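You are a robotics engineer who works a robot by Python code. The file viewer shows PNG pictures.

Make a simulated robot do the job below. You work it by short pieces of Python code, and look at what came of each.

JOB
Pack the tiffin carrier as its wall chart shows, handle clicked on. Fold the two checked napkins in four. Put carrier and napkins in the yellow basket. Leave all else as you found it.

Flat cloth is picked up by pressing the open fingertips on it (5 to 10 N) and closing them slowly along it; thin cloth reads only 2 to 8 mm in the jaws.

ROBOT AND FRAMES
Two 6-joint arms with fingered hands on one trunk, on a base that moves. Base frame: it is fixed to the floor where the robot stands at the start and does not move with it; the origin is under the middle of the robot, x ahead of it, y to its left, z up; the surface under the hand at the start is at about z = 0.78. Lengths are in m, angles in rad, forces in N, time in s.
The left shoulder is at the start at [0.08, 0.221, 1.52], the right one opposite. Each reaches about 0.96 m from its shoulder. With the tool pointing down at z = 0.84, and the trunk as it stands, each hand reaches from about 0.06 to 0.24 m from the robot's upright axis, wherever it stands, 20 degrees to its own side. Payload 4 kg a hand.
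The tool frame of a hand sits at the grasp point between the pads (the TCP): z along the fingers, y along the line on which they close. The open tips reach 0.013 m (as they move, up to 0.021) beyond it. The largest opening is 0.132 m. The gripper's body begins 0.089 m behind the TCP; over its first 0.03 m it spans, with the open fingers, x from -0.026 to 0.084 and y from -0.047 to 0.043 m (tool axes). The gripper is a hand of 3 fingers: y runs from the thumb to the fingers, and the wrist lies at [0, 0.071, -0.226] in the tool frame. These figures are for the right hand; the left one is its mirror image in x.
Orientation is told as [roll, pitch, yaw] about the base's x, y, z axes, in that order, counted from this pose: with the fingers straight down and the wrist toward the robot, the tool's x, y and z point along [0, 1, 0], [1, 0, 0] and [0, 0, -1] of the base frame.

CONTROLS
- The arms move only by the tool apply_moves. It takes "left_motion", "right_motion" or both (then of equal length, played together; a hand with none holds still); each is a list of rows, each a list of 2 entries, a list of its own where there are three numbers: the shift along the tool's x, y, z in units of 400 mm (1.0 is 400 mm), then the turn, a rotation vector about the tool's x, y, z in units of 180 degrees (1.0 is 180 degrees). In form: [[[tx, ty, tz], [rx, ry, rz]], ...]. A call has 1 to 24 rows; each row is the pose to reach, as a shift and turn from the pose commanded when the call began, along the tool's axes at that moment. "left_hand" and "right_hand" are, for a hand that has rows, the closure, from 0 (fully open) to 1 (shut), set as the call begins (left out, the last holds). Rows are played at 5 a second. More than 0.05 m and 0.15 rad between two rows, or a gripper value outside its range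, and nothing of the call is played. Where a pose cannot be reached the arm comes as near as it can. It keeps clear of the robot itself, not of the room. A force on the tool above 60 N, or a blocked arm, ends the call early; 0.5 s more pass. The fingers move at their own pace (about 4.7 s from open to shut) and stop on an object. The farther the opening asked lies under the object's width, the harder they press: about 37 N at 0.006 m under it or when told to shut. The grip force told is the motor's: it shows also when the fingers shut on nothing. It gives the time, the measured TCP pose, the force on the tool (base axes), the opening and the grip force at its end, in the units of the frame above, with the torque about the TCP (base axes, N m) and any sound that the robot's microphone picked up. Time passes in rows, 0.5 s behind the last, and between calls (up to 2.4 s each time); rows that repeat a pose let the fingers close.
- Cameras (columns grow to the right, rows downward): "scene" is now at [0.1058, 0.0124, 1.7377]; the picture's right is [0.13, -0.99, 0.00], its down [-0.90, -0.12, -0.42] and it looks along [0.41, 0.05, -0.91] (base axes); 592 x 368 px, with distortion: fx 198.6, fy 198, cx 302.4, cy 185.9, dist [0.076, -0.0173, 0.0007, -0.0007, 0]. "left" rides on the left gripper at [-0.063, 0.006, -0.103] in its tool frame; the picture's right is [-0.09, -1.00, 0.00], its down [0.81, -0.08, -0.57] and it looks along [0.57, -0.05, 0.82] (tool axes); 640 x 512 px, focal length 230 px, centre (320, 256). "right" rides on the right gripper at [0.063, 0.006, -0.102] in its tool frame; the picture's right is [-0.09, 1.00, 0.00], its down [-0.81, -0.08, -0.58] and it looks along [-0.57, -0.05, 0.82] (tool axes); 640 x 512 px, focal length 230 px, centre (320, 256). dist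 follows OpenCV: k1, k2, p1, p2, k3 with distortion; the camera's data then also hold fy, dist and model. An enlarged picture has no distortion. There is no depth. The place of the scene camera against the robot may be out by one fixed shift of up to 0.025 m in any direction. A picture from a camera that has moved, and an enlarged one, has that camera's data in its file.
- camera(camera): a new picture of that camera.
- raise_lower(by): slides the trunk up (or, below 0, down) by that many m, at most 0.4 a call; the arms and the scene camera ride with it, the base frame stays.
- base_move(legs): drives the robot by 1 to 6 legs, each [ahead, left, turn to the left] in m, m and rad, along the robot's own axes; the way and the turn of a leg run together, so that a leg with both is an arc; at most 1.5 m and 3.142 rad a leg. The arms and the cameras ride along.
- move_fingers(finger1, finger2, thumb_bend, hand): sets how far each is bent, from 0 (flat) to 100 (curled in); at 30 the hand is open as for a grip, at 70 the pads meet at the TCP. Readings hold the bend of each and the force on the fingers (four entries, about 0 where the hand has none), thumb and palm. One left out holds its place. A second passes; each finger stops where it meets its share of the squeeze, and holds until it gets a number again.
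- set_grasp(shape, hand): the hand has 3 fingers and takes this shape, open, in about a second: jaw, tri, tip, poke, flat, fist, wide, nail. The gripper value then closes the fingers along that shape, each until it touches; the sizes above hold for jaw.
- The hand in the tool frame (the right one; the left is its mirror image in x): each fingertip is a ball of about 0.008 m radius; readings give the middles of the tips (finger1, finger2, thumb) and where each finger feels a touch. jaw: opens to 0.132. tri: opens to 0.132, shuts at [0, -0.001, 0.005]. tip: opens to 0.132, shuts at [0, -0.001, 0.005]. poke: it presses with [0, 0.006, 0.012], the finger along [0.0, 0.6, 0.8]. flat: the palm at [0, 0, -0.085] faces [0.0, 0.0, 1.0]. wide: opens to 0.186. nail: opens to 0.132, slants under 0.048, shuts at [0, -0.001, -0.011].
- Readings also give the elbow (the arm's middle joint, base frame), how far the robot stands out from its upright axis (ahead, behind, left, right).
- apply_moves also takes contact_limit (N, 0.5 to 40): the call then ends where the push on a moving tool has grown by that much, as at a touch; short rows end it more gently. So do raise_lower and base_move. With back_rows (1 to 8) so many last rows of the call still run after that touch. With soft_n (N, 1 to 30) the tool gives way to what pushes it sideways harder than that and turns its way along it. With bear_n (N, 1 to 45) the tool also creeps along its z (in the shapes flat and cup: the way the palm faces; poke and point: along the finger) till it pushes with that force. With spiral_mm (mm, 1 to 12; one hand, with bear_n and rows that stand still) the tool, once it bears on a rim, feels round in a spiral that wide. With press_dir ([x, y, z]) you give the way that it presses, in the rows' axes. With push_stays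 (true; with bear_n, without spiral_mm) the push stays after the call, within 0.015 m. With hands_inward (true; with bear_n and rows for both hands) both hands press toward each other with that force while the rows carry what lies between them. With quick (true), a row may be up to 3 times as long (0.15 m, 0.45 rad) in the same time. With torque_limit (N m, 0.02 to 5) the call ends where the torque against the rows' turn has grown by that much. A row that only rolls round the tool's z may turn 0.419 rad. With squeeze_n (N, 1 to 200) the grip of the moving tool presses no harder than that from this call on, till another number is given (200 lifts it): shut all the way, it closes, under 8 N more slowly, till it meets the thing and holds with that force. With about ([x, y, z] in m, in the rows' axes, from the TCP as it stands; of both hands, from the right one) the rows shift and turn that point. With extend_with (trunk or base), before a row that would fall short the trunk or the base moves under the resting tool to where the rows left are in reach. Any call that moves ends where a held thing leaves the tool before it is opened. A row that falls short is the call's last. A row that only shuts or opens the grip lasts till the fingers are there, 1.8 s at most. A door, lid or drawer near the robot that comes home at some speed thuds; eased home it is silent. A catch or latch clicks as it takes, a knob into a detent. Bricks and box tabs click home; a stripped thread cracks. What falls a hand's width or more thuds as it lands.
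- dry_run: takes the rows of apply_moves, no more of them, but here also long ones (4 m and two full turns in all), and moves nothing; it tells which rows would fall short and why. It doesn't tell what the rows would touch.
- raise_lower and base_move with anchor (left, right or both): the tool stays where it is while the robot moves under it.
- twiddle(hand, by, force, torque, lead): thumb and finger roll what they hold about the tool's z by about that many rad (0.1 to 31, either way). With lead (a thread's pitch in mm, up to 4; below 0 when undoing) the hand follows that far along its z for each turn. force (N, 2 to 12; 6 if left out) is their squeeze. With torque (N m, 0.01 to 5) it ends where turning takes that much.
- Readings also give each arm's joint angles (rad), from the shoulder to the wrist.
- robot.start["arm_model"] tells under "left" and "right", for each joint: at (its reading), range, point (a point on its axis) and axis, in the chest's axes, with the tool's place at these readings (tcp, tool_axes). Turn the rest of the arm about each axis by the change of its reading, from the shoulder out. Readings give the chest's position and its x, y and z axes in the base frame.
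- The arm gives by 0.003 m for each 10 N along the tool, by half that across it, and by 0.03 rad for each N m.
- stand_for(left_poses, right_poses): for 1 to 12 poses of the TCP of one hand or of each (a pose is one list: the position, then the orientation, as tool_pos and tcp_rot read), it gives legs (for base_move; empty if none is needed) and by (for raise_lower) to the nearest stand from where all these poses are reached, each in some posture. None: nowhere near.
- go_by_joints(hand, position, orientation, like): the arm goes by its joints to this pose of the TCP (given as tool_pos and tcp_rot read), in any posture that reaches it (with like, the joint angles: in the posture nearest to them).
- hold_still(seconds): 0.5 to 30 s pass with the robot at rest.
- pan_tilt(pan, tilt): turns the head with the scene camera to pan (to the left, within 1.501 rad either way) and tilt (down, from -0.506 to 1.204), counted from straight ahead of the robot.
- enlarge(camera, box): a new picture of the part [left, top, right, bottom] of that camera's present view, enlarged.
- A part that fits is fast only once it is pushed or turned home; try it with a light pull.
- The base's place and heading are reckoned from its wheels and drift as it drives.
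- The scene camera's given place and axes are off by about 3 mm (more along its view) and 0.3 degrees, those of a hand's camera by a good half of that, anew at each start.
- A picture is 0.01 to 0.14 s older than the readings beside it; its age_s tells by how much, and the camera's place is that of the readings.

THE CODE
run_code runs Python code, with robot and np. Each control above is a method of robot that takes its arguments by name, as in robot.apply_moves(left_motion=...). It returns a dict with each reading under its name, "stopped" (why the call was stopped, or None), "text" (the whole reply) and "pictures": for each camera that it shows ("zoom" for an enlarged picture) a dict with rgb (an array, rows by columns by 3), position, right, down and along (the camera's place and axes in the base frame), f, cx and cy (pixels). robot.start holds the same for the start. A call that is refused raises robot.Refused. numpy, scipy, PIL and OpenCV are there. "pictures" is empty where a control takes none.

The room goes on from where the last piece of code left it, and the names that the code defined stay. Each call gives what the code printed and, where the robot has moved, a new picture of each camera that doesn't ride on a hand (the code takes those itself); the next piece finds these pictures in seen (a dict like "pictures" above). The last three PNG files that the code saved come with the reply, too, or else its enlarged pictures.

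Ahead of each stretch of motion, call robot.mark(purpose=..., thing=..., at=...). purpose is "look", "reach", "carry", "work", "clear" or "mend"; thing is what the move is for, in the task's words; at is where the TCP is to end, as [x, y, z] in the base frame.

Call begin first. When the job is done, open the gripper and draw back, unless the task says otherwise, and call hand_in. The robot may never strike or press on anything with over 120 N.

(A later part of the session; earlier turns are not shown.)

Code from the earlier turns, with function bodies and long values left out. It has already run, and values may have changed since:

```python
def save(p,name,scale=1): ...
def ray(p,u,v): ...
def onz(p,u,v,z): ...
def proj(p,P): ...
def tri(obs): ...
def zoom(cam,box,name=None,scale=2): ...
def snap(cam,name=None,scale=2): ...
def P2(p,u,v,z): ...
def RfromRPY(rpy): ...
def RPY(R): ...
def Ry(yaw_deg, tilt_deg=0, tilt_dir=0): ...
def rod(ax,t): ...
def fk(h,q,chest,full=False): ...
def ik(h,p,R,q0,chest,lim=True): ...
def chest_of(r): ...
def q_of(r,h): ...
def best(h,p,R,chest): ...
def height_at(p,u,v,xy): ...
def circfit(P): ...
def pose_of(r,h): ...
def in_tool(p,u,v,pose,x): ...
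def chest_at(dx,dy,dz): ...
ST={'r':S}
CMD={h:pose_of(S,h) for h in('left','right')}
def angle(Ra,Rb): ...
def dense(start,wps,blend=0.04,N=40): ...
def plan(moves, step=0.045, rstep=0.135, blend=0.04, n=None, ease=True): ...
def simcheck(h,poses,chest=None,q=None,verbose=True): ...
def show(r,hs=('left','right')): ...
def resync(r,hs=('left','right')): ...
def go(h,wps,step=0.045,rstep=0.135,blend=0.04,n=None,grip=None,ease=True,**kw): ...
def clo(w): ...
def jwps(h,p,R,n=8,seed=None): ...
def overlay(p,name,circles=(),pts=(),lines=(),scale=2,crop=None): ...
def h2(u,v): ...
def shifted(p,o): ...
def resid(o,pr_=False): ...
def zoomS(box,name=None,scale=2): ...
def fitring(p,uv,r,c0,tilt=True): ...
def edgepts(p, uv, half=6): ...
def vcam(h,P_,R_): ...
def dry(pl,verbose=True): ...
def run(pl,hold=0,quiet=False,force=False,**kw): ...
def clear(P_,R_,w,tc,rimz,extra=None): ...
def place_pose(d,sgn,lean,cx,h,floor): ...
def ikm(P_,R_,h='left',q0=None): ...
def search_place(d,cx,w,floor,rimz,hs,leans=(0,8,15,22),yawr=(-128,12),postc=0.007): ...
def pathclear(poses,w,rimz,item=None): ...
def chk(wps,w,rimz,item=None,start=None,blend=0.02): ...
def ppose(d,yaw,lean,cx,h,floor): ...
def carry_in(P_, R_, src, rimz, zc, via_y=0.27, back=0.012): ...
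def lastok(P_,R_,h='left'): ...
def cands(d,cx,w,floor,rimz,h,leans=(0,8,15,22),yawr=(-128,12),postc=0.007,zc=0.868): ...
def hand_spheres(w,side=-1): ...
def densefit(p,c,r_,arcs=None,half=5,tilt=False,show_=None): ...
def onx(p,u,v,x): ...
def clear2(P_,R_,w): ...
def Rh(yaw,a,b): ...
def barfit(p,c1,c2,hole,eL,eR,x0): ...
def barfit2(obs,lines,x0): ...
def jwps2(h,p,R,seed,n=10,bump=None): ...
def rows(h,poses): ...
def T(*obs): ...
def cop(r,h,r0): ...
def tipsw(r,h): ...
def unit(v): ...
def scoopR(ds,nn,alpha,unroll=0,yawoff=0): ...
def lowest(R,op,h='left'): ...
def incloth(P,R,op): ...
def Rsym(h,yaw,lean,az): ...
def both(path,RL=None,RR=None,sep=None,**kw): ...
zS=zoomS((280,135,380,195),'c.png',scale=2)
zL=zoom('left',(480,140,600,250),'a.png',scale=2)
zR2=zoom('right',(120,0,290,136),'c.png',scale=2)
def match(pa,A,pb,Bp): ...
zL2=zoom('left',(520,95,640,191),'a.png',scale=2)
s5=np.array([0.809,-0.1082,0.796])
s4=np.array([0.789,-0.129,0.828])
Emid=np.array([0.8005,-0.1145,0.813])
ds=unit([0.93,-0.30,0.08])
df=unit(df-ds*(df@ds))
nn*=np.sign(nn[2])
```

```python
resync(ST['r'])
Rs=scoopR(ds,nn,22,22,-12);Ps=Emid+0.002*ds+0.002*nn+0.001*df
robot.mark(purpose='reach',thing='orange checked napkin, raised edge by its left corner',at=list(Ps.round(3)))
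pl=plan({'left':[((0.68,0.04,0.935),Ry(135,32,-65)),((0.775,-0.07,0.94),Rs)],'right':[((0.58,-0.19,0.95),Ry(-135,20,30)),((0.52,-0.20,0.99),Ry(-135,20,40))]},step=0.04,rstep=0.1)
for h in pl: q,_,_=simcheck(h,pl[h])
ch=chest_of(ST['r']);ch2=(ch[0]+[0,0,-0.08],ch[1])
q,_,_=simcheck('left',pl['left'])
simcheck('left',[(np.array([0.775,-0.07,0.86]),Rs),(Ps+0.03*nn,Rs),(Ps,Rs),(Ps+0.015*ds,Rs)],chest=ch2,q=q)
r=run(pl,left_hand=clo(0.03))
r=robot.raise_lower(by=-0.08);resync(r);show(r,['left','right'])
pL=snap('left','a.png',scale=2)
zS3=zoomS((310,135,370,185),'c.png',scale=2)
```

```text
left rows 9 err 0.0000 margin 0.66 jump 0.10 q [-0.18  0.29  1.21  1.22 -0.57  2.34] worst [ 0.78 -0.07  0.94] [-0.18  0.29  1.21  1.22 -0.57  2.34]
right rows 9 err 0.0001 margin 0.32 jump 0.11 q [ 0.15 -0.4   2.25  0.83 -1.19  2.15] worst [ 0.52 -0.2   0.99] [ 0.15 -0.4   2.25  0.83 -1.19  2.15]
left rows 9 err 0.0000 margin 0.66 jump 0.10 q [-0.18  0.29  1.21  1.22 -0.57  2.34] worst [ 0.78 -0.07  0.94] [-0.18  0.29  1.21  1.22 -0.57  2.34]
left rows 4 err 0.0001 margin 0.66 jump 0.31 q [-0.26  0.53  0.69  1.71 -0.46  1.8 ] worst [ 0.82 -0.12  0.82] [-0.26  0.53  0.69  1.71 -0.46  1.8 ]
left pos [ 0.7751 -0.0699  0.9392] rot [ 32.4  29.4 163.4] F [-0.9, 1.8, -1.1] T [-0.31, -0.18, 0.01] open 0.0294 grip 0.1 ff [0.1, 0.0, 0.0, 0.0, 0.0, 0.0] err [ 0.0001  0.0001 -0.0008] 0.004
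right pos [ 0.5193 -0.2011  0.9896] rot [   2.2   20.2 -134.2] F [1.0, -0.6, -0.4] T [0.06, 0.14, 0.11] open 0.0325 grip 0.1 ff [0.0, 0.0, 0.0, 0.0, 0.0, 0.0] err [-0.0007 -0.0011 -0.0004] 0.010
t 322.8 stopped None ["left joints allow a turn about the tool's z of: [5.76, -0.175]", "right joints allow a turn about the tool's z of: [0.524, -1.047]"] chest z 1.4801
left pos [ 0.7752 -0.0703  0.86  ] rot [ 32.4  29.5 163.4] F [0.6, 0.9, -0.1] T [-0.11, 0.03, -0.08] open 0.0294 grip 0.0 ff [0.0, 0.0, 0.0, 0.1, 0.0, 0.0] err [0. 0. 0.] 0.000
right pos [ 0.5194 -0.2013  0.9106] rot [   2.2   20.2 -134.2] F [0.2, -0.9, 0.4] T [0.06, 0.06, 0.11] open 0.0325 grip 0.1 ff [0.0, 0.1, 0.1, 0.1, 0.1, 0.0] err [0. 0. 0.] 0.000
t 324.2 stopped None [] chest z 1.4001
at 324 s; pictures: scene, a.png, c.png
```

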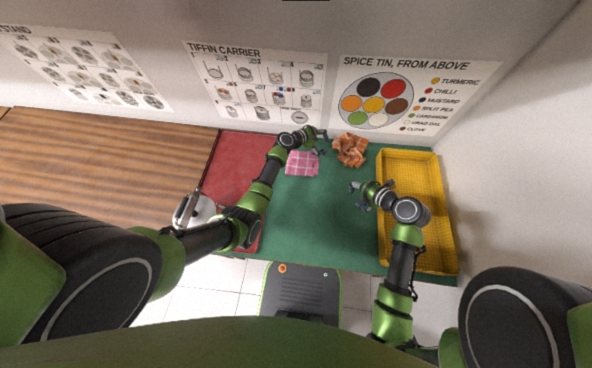

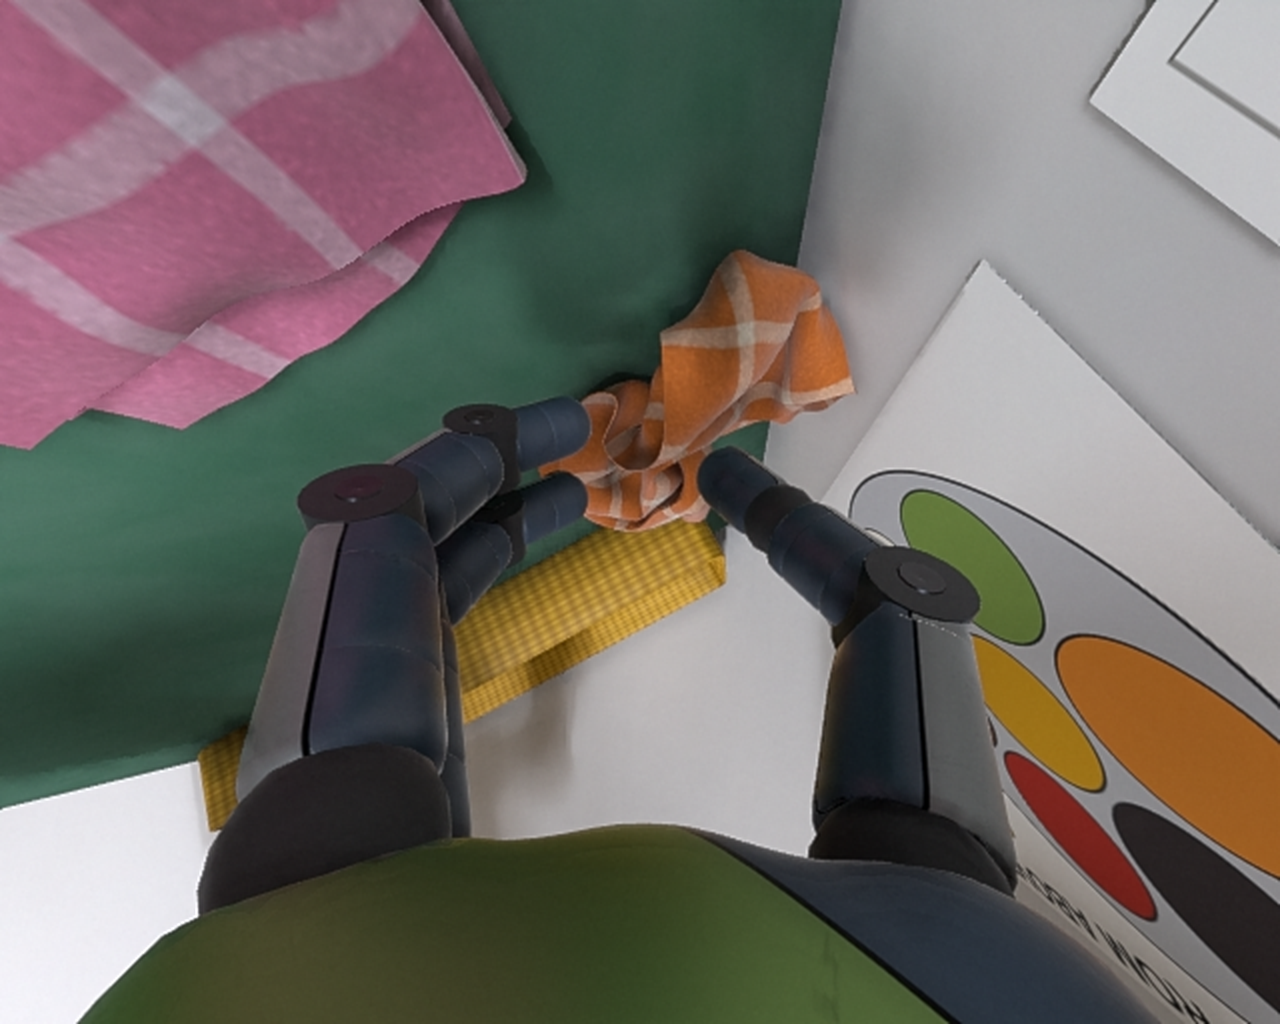

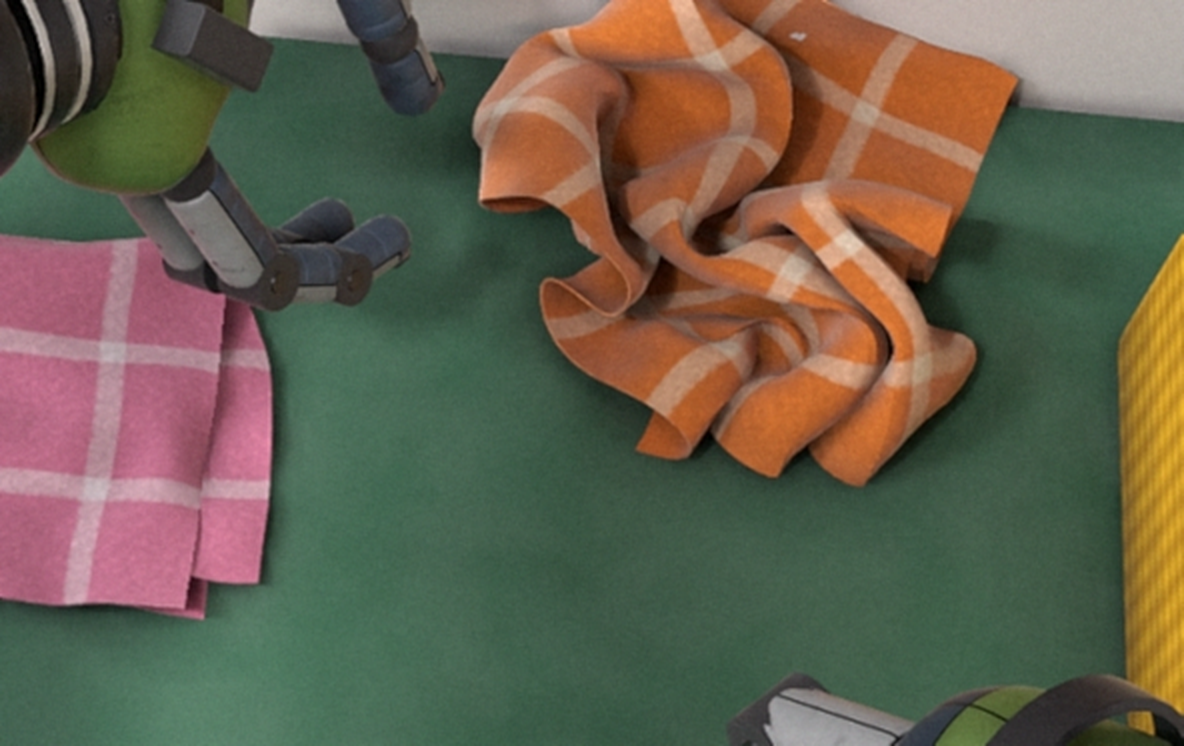

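```python
print('s5',T((zS3,481,200),(pL,663,338)),'s4',T((zS3,556,200),(pL,668,452)),'mid',T((zS3,515,199),(pL,663,400)))
r=go('left',[(Ps+0.028*nn,Rs),(Ps,Rs)],step=0.02,blend=0.015)
resync(r,['left'])
zL=zoom('left',(200,120,470,336),'a.png',scale=2)
zS3=zoomS((310,130,360,170),'c.png',scale=2)
```

```text
s5 (array([ 0.8087, -0.109 ,  0.7981]), [0.0003, 0.0003]) s4 (array([ 0.7896, -0.13  ,  0.8304]), [0.0009, 0.0009]) mid (array([ 0.7978, -0.1184,  0.8159]), [0.0001, 0.0001])
left pos [ 0.8028 -0.1141  0.8149] rot [ 32.4  29.5 163.4] F [-0.1, 1.2, -0.3] T [-0.15, -0.04, -0.01] open 0.0294 grip 0.2 ff [0.0, 0.1, 0.1, 0.0, 0.0, 0.0] err [ 0.0003  0.0001 -0.0003] 0.003
t 325.7 stopped None ["left joints allow a turn about the tool's z of: [0.698, -0.175]"] chest z 1.4003
at 326 s; pictures: scene, a.png, c.png
```

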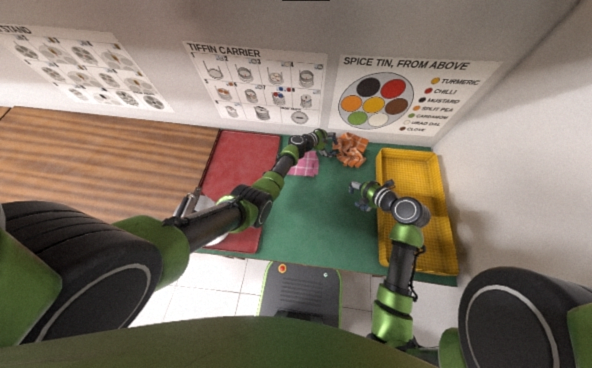

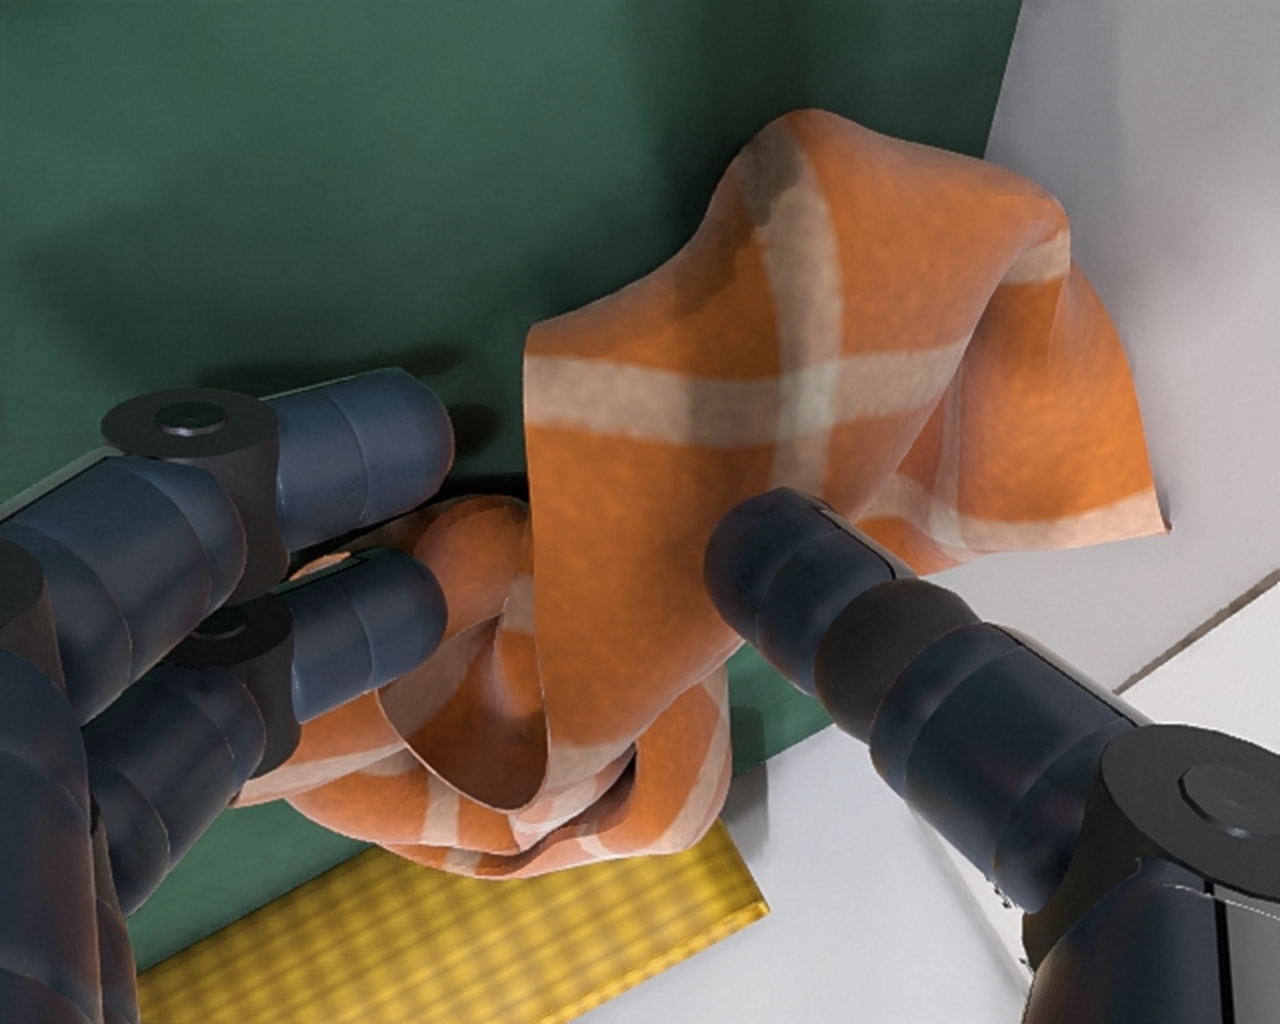

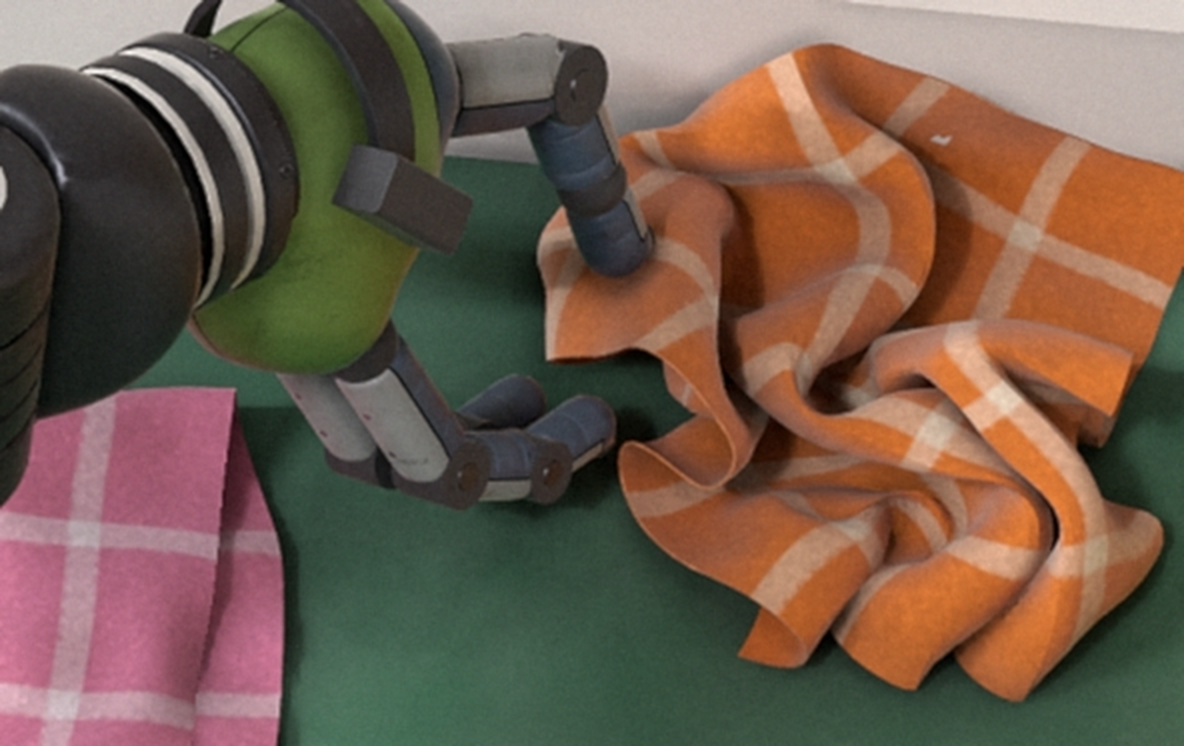

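```python
p=CMD['left'][0].copy()
pl=plan({'left':[(p+[0.001,-0.007,0.001],None),(p+0.013*ds+[0,-0.007,0.001],None)]},step=0.006,blend=0.003,ease=False)
r=run(pl,hold=3,left_hand=1.0,squeeze_n=20)
print(r['left_fingertips'],r['left_bend'])
zL=zoom('left',(200,120,470,336),'a.png',scale=2)
zS3=zoomS((310,130,360,170),'c.png',scale=2)
```

```text
left pos [ 0.8147 -0.1251  0.8163] rot [ 32.3  29.5 163.4] F [0.1, 0.9, 0.0] T [-0.09, -0.02, -0.03] open 0.0 grip 20.1 ff [0.0, 0.0, 0.1, 0.0, 0.0, 0.0] err [-0.0004 -0.     -0.0007] 0.001
t 327.7 stopped None ["left joints allow a turn about the tool's z of: [0.524, -0.175]"] chest z 1.4003
[[-0.0116, 0.0053, 0.006], [0.0117, 0.005, 0.0076], [0.0003, -0.0055, 0.0044]] [71.0, 70.0, 70.0]
at 328 s; pictures: scene, a.png, c.png
```

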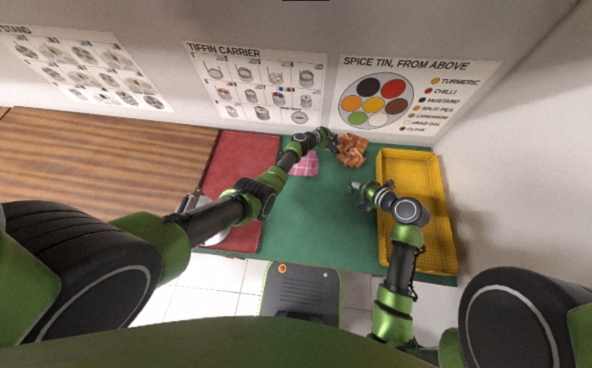

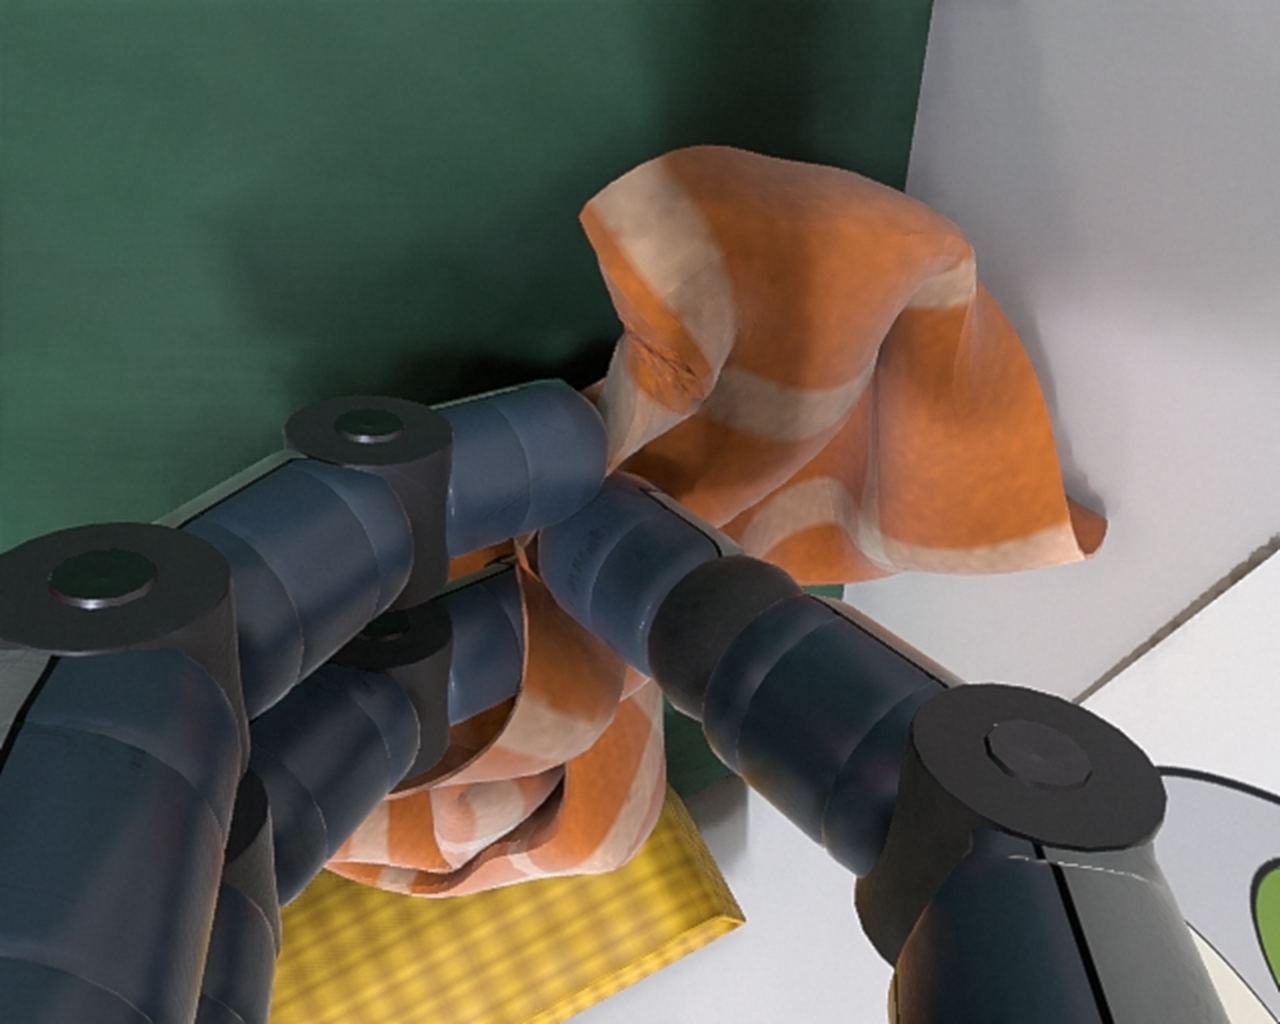

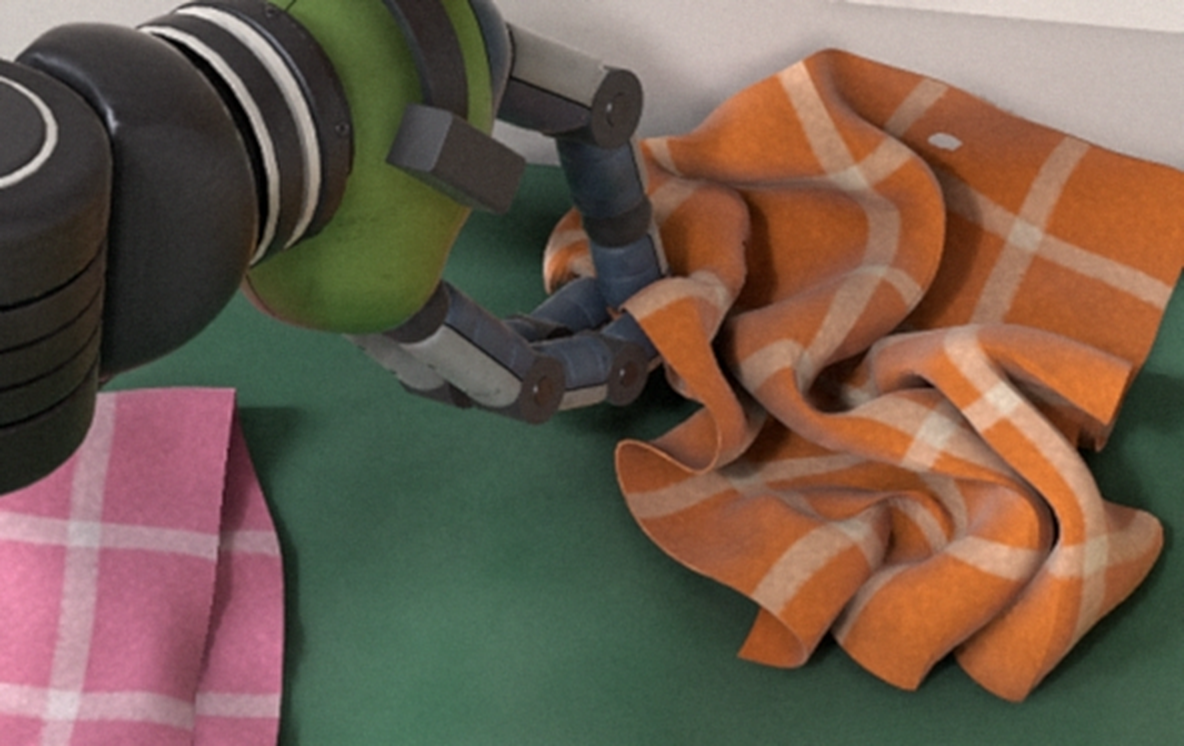

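```python
robot.mark(purpose='work',thing='lift and spread the orange napkin by its corner',at=[0.54,-0.08,0.975])
r=robot.raise_lower(by=0.14);resync(r);show(r,['left','right'])
pl=plan({'left':[((0.70,-0.135,0.975),Ry(148,33,-60)),((0.60,-0.12,0.975),Ry(145,30,-60)),((0.53,-0.07,0.975),Ry(142,28,-55))],
         'right':[((0.49,-0.215,1.0),Ry(-135,20,40)),((0.46,-0.225,0.96),Ry(-135,20,45)),((0.44,-0.225,0.94),Ry(-135,20,45))]},step=0.03,rstep=0.1)
for h in pl: simcheck(h,pl[h])
r=run(pl)
pL=snap('left','a.png',scale=2)
pR=snap('right','b.png',scale=2)
zS=zoomS((275,150,375,230),'c.png',scale=2)
```

```text
left pos [ 0.8146 -0.1247  0.9553] rot [ 32.3  29.5 163.4] F [0.4, 0.8, -0.9] T [-0.17, -0.03, -0.07] open 0.0 grip 19.5 ff [0.0, 0.1, 0.0, 0.1, 0.0, 0.0] err [0. 0. 0.] 0.000
right pos [ 0.5194 -0.2009  1.0486] rot [   2.2   20.2 -134.2] F [0.7, -0.9, -0.7] T [0.1, 0.07, 0.1] open 0.0325 grip 0.1 ff [0.1, 0.1, 0.0, 0.0, 0.0, 0.1] err [0. 0. 0.] 0.000
t 330.1 stopped None [] chest z 1.54
left rows 12 err 0.0002 margin 0.21 jump 0.26 q [-0.49 -0.32  1.91  0.53 -0.49  2.71] worst [ 0.58 -0.11  0.98] [-0.5  -0.15  1.76  0.52 -0.49  2.79]
right rows 12 err 0.0002 margin 0.33 jump 0.05 q [ 0.39 -0.58  2.03  1.05 -1.18  1.67] worst [ 0.52 -0.2   1.04] [ 0.16 -0.42  2.24  0.85 -1.18  2.11]
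["right hand would fall short: row 6, 7, 8, 9, 10, 11, 12 (row 6: the arm would meet the robot's body; short by 0.016 m and 0.0 rad; no clear posture reaches the last pose from here; it does with the base -0.071 m ahead and 0.071 to the left; it does with the tool turned by [-0.175, -0.175, -0.087] rad about the base axes; with extend_with the robot looks for a place from which the rows are in reach)"]
left rows 12 err 0.0002 margin 0.21 jump 0.26 q [-0.49 -0.32  1.91  0.53 -0.49  2.71] worst [ 0.58 -0.11  0.98] [-0.5  -0.15  1.76  0.52 -0.49  2.79]
right rows 12 err 0.0002 margin 0.33 jump 0.05 q [ 0.39 -0.58  2.03  1.05 -1.18  1.67] worst [ 0.52 -0.2   1.04] [ 0.16 -0.42  2.24  0.85 -1.18  2.11]
Traceback (most recent call last):
  File "code187", line 6, in <module>
    r=run(pl)
  File "code31", line 14, in run
    raise RuntimeError('unreachable')
RuntimeError: unreachable
at 331 s; pictures: scene
```

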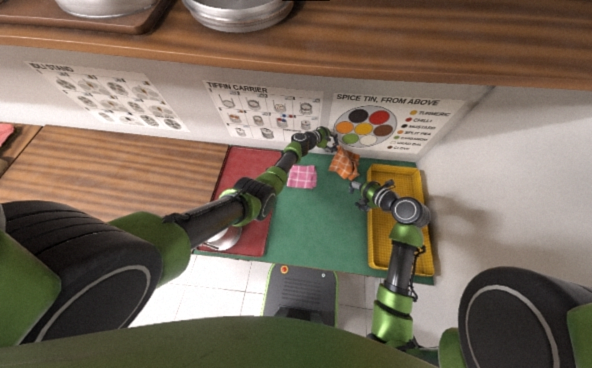

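```python
for pr,Rr in [((0.46,-0.225,0.93),Ry(-135,8,45)),((0.48,-0.225,0.93),Ry(-135,8,45)),((0.50,-0.23,0.93),Ry(-135,10,45))]:
    pl=plan({'left':[((0.70,-0.135,0.975),Ry(148,33,-60)),((0.60,-0.12,0.975),Ry(143,30,-60)),((0.53,-0.06,0.975),Ry(140,28,-55))],
         'right':[((0.505,-0.215,0.99),Ry(-135,12,40)),(pr,Rr),(pr,Rr)]},step=0.03,rstep=0.1)
    if dry(pl,False): break
print(pr)
r=run(pl)
pL=snap('left','a.png',scale=2)
pR=snap('right','b.png',scale=2)
zS=zoomS((275,150,375,230),'c.png',scale=2)
```

```text
(0.46, -0.225, 0.93)
left pos [ 0.5297 -0.059   0.9763] rot [  8.3  27.2 141.9] F [0.4, 0.9, -1.1] T [-0.2, -0.05, -0.05] open 0.0 grip 20.0 ff [0.0, 0.1, 0.0, 0.0, 0.0, 0.0] err [-0.0003  0.001   0.0013] 0.009
right pos [ 0.4596 -0.2246  0.9315] rot [  -0.2    8.2 -135.3] F [0.4, -0.1, 0.4] T [0.0, 0.06, 0.05] open 0.0325 grip 0.0 ff [0.0, 0.0, 0.1, 0.1, 0.0, 0.0] err [-0.0004  0.0004  0.0015] 0.006
t 334.0 stopped None ["left joints allow a turn about the tool's z of: [2.443, 0.0]", "right joints allow a turn about the tool's z of: [0.524, -1.396]"] chest z 1.5398
at 334 s; pictures: scene, a.png, b.png, c.png
```

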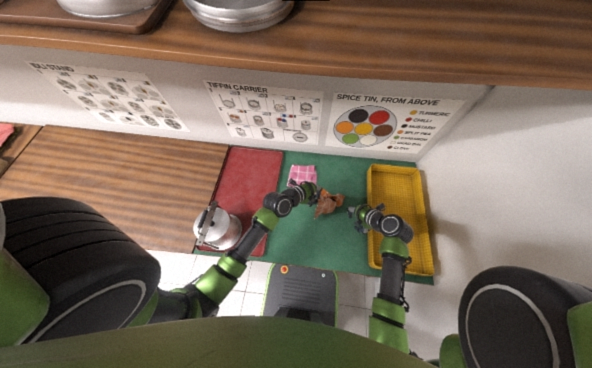

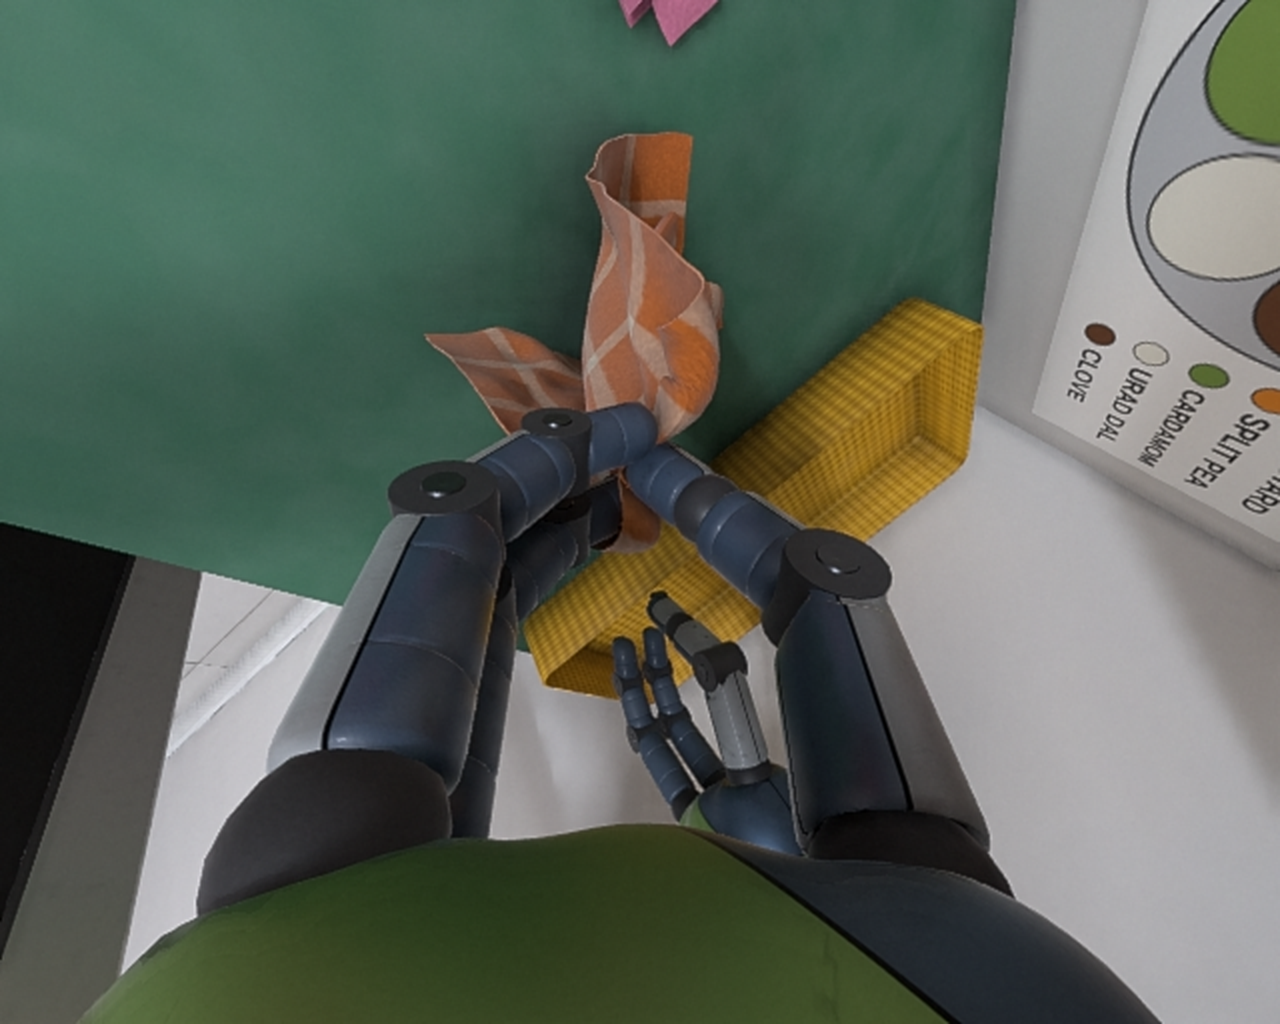

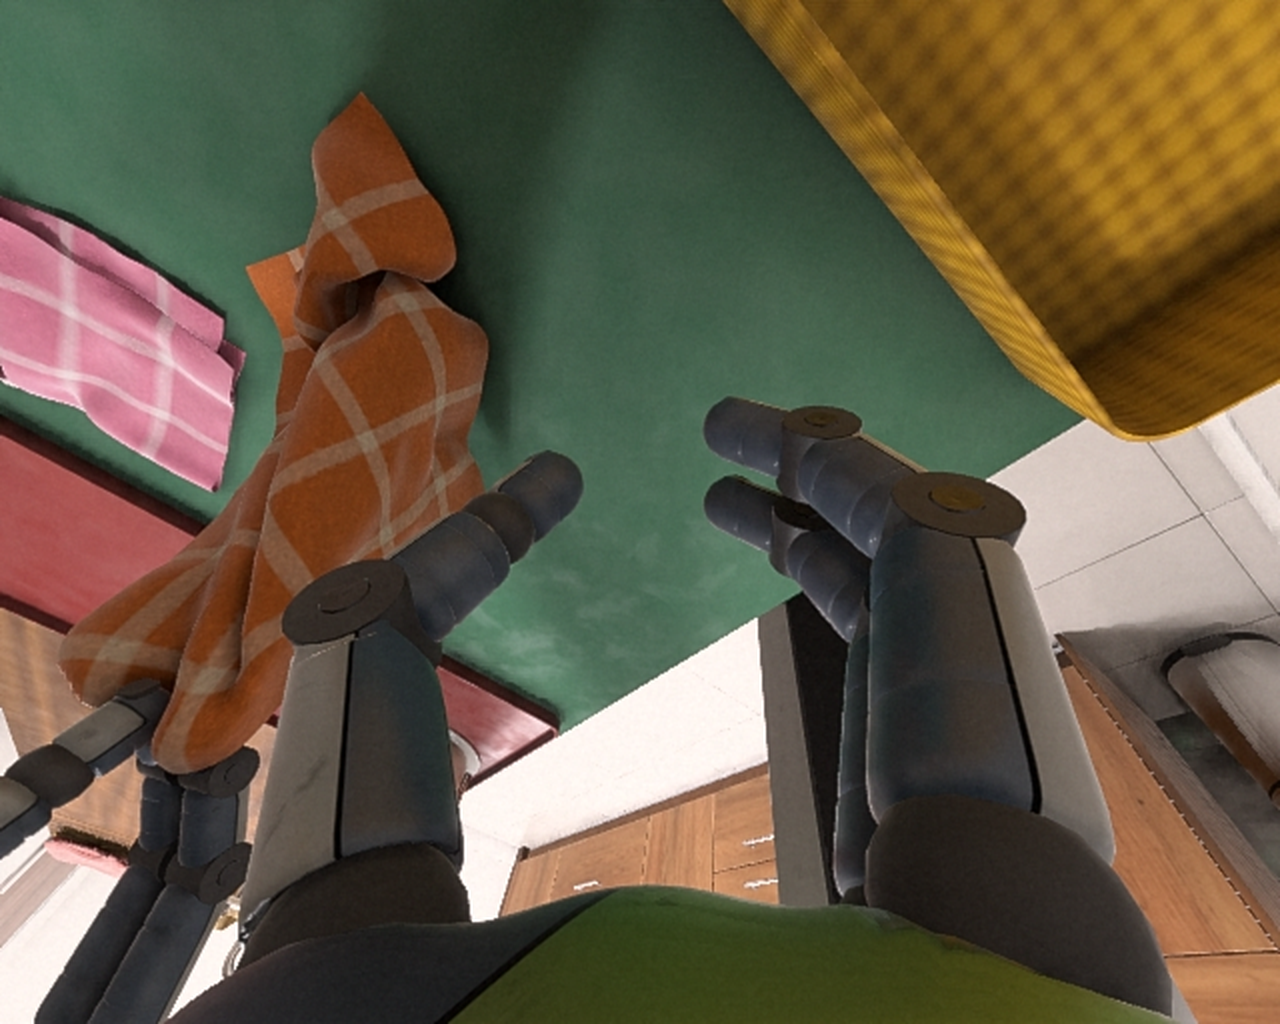

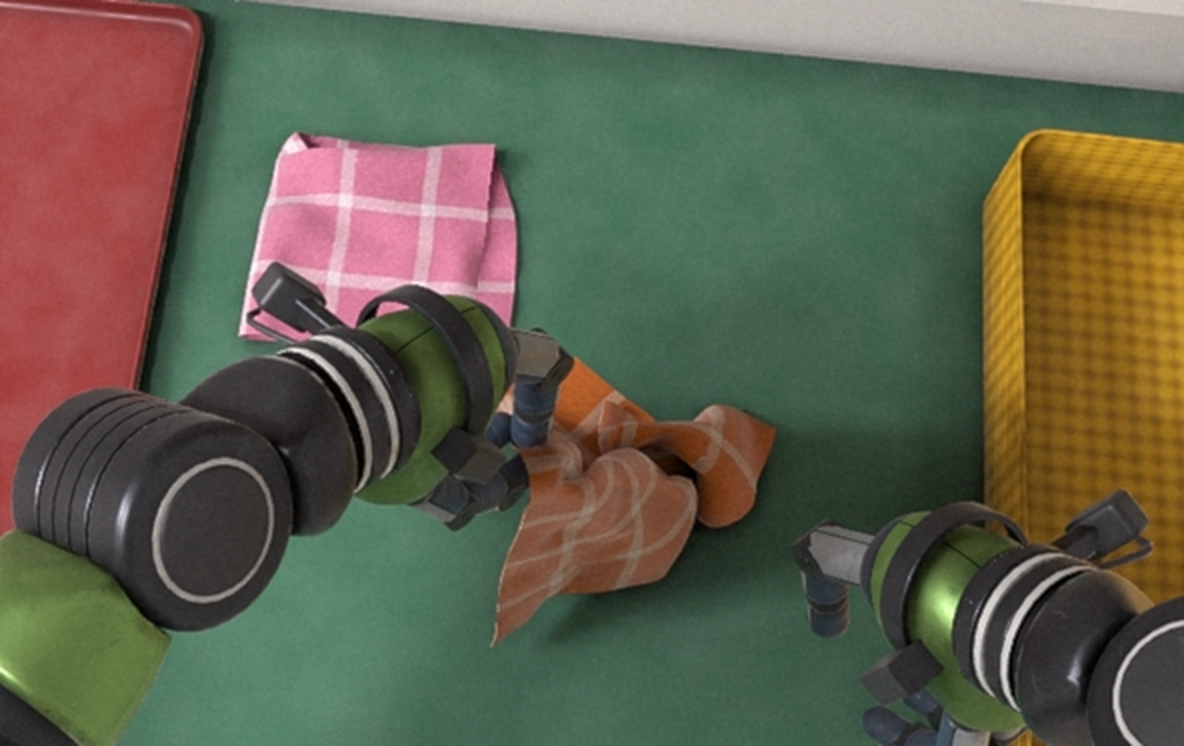

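```python
pL=snap('left','pL.png'); pR=snap('right','pR.png'); zS=zoomS((275,150,375,230),'zS.png')
```

```text
at 334 s; pictures: pL.png, pR.png, zS.png
```

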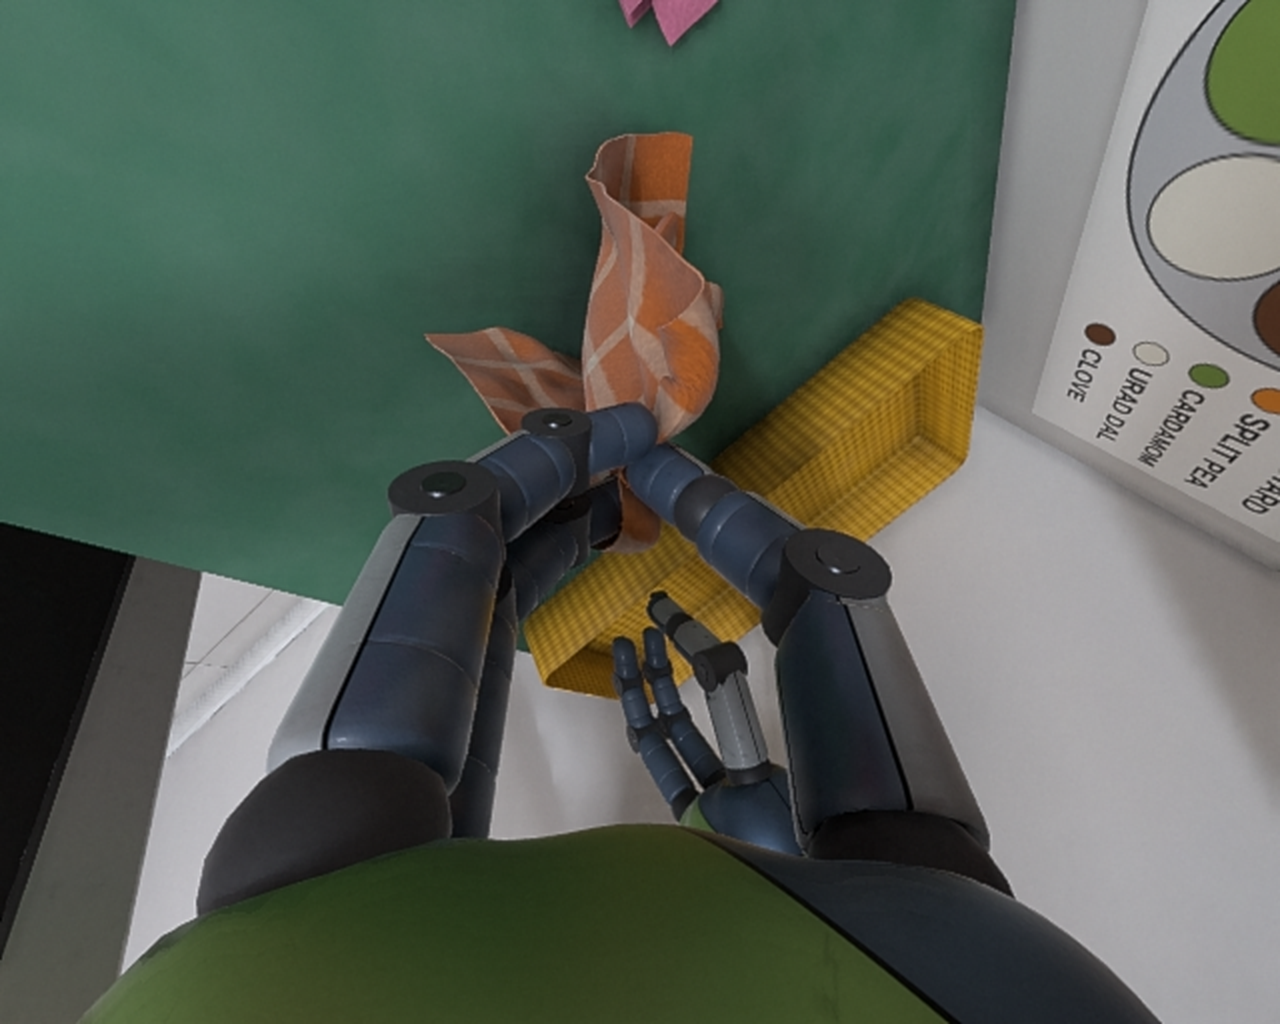

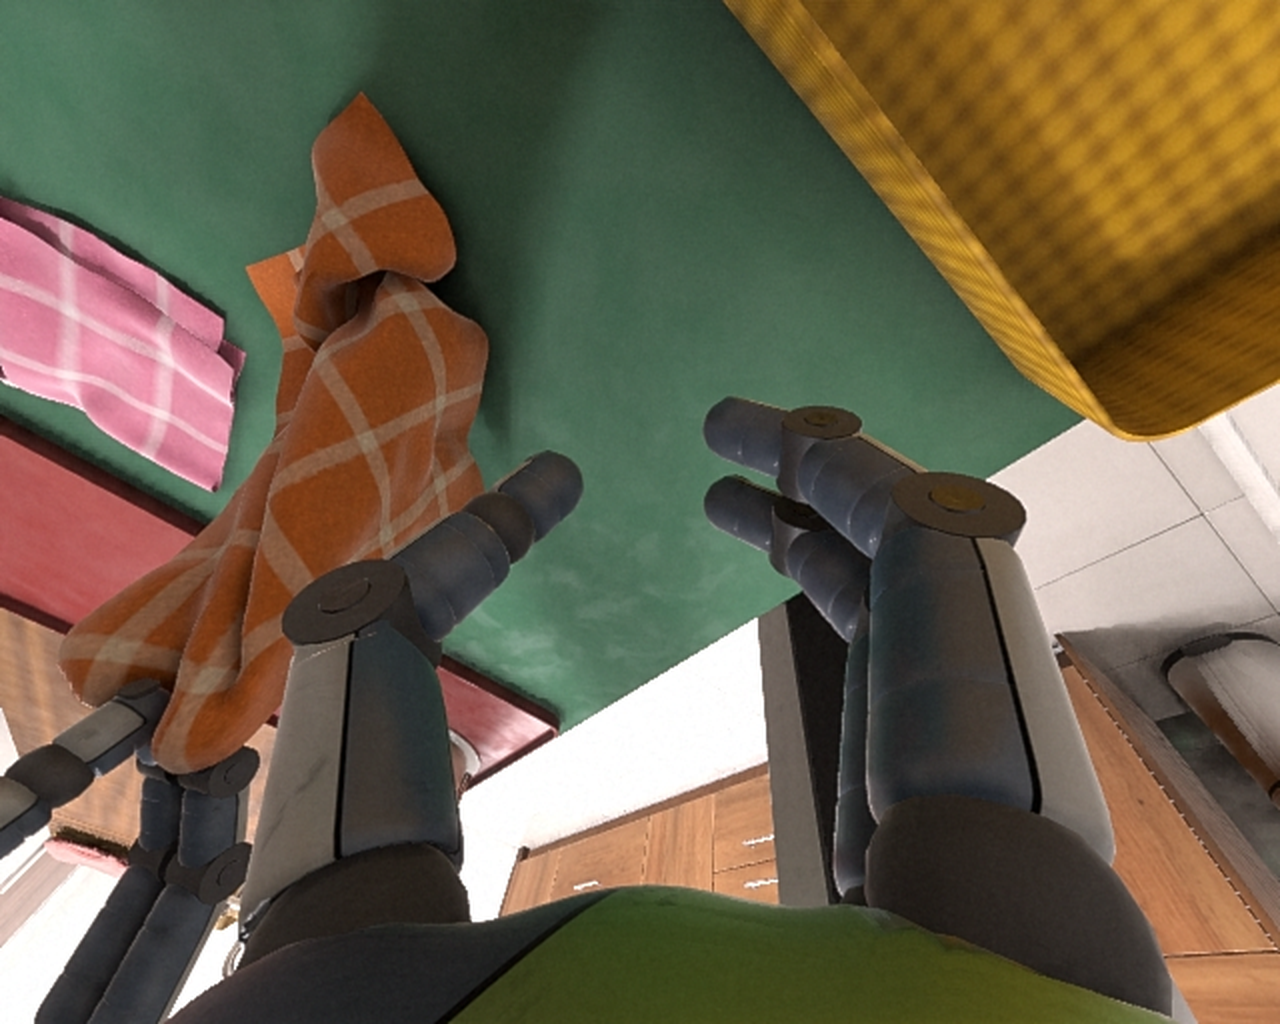

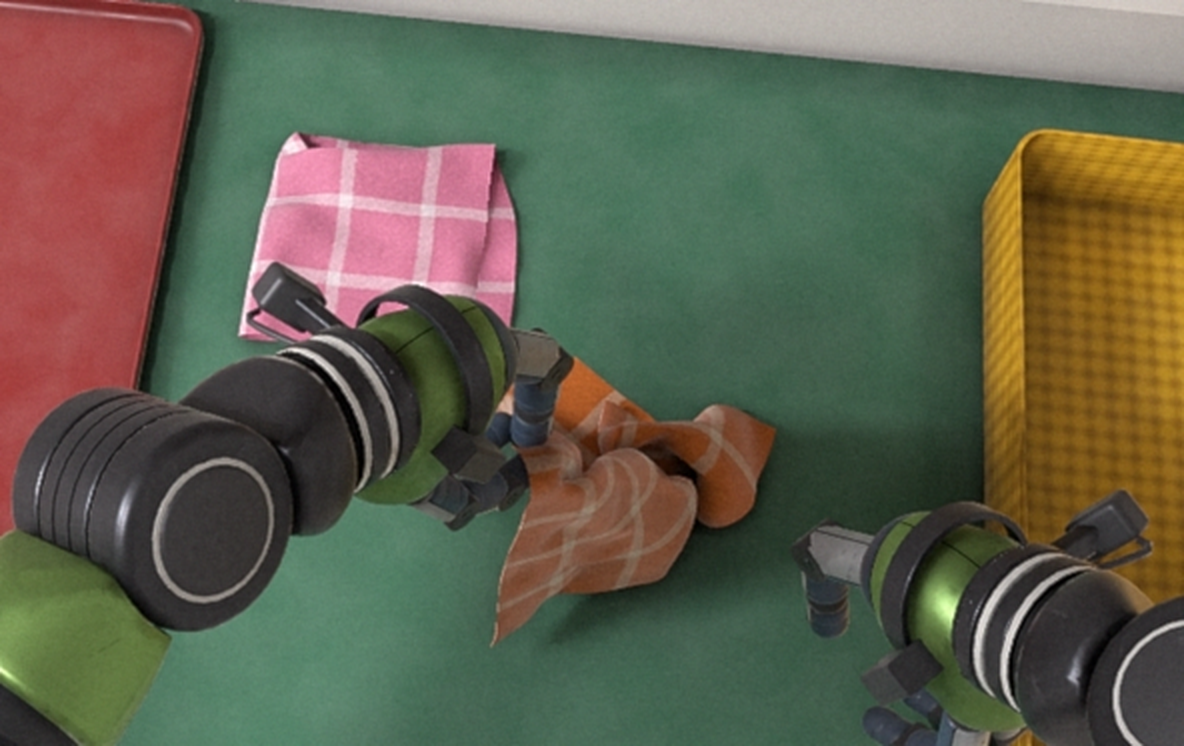

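```python
print('O1',T((zS,493,646),(pL,425,335)))
print('Ca',T((zS,577,358),(pR,247,268)), T((pL,692,135),(pR,247,268)))
print('Cb',T((zS,775,428),(pR,362,93)))
print('O2?',T((pL,587,177),(zS,510,395)))
zL=zoom('left',(190,50,400,290),'zL.png')
zR=zoom('right',(0,30,280,400),'zR.png')
zS2=zoomS((305,180,350,225),'zS2.png')
print(ST['r']['text'])
```

```text
O1 (array([ 0.4834, -0.0621,  0.7971]), [0.0008, 0.0008])
Ca (array([ 0.6605, -0.0914,  0.7811]), [0.0002, 0.0002]) (array([ 0.661 , -0.0905,  0.7799]), [0.0, 0.0])
Cb (array([ 0.6332, -0.2055,  0.778 ]), [0.0006, 0.0006])
O2? (array([ 0.594 , -0.0499,  0.8497]), [0.0099, 0.0099])
time_s: 334.0
left_tool_pos: [0.5297, -0.059, 0.9763]
left_tcp_rot: [0.145, 0.475, 2.477]
left_force: [0.4, 0.9, -1.1]
left_torque: [-0.2, -0.05, -0.05]
left_opening: 0.0
left_grasp_force: 20.0
left_shape: jaw
left_bend: [71.0, 71.0, 70.0]
left_finger forces: [0.0, 0.1, 0.0, 0.0, 0.0, 0.0]
left_fingertips: [[-0.012, 0.0051, 0.0051], [0.0117, 0.005, 0.0076], [0.0002, -0.0049, 0.0048]]
left_joint angles: [-0.452, -0.333, 0.0, 1.927, 0.646, -0.524, 2.573]
left_elbow: [0.111, 0.218, 1.173]
right_tool_pos: [0.4596, -0.2246, 0.9315]
right_tcp_rot: [-0.003, 0.143, -2.361]
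right_force: [0.4, -0.1, 0.4]
right_torque: [0.0, 0.06, 0.05]
right_opening: 0.0325
right_grasp_force: 0.0
right_shape: jaw
right_bend: [60.0, 60.0, 60.0]
right_finger forces: [0.0, 0.0, 0.1, 0.1, 0.0, 0.0]
right_fingertips: [[0.0122, 0.0244, 0.0051], [-0.0117, 0.0245, 0.0046], [0.0, -0.0246, 0.0046]]
right_joint angles: [0.176, -0.482, 0.0, 2.032, 0.749, -1.114, 1.995]
right_elbow: [0.051, -0.237, 1.19]
left joints allow a turn about the tool's z of: [2.443, 0.0]
right joints allow a turn about the tool's z of: [0.524, -1.396]
trunk travel left (down, up): [-0.793, 0.047]
robot x, y, heading: [0.1058, -0.0437, 0.0]
stands out: [0.45, 0.29, 0.33, 0.32]
chest position: [0.11, -0.0408, 1.5398]
chest axes: [[1.0, 0.0003, -0.0006], [-0.0003, 1.0, 0.0001], [0.0006, -0.0001, 1.0]]
head pan, tilt: [0.131, 1.136]
at 334 s; pictures: zL.png, zR.png, zS2.png
```

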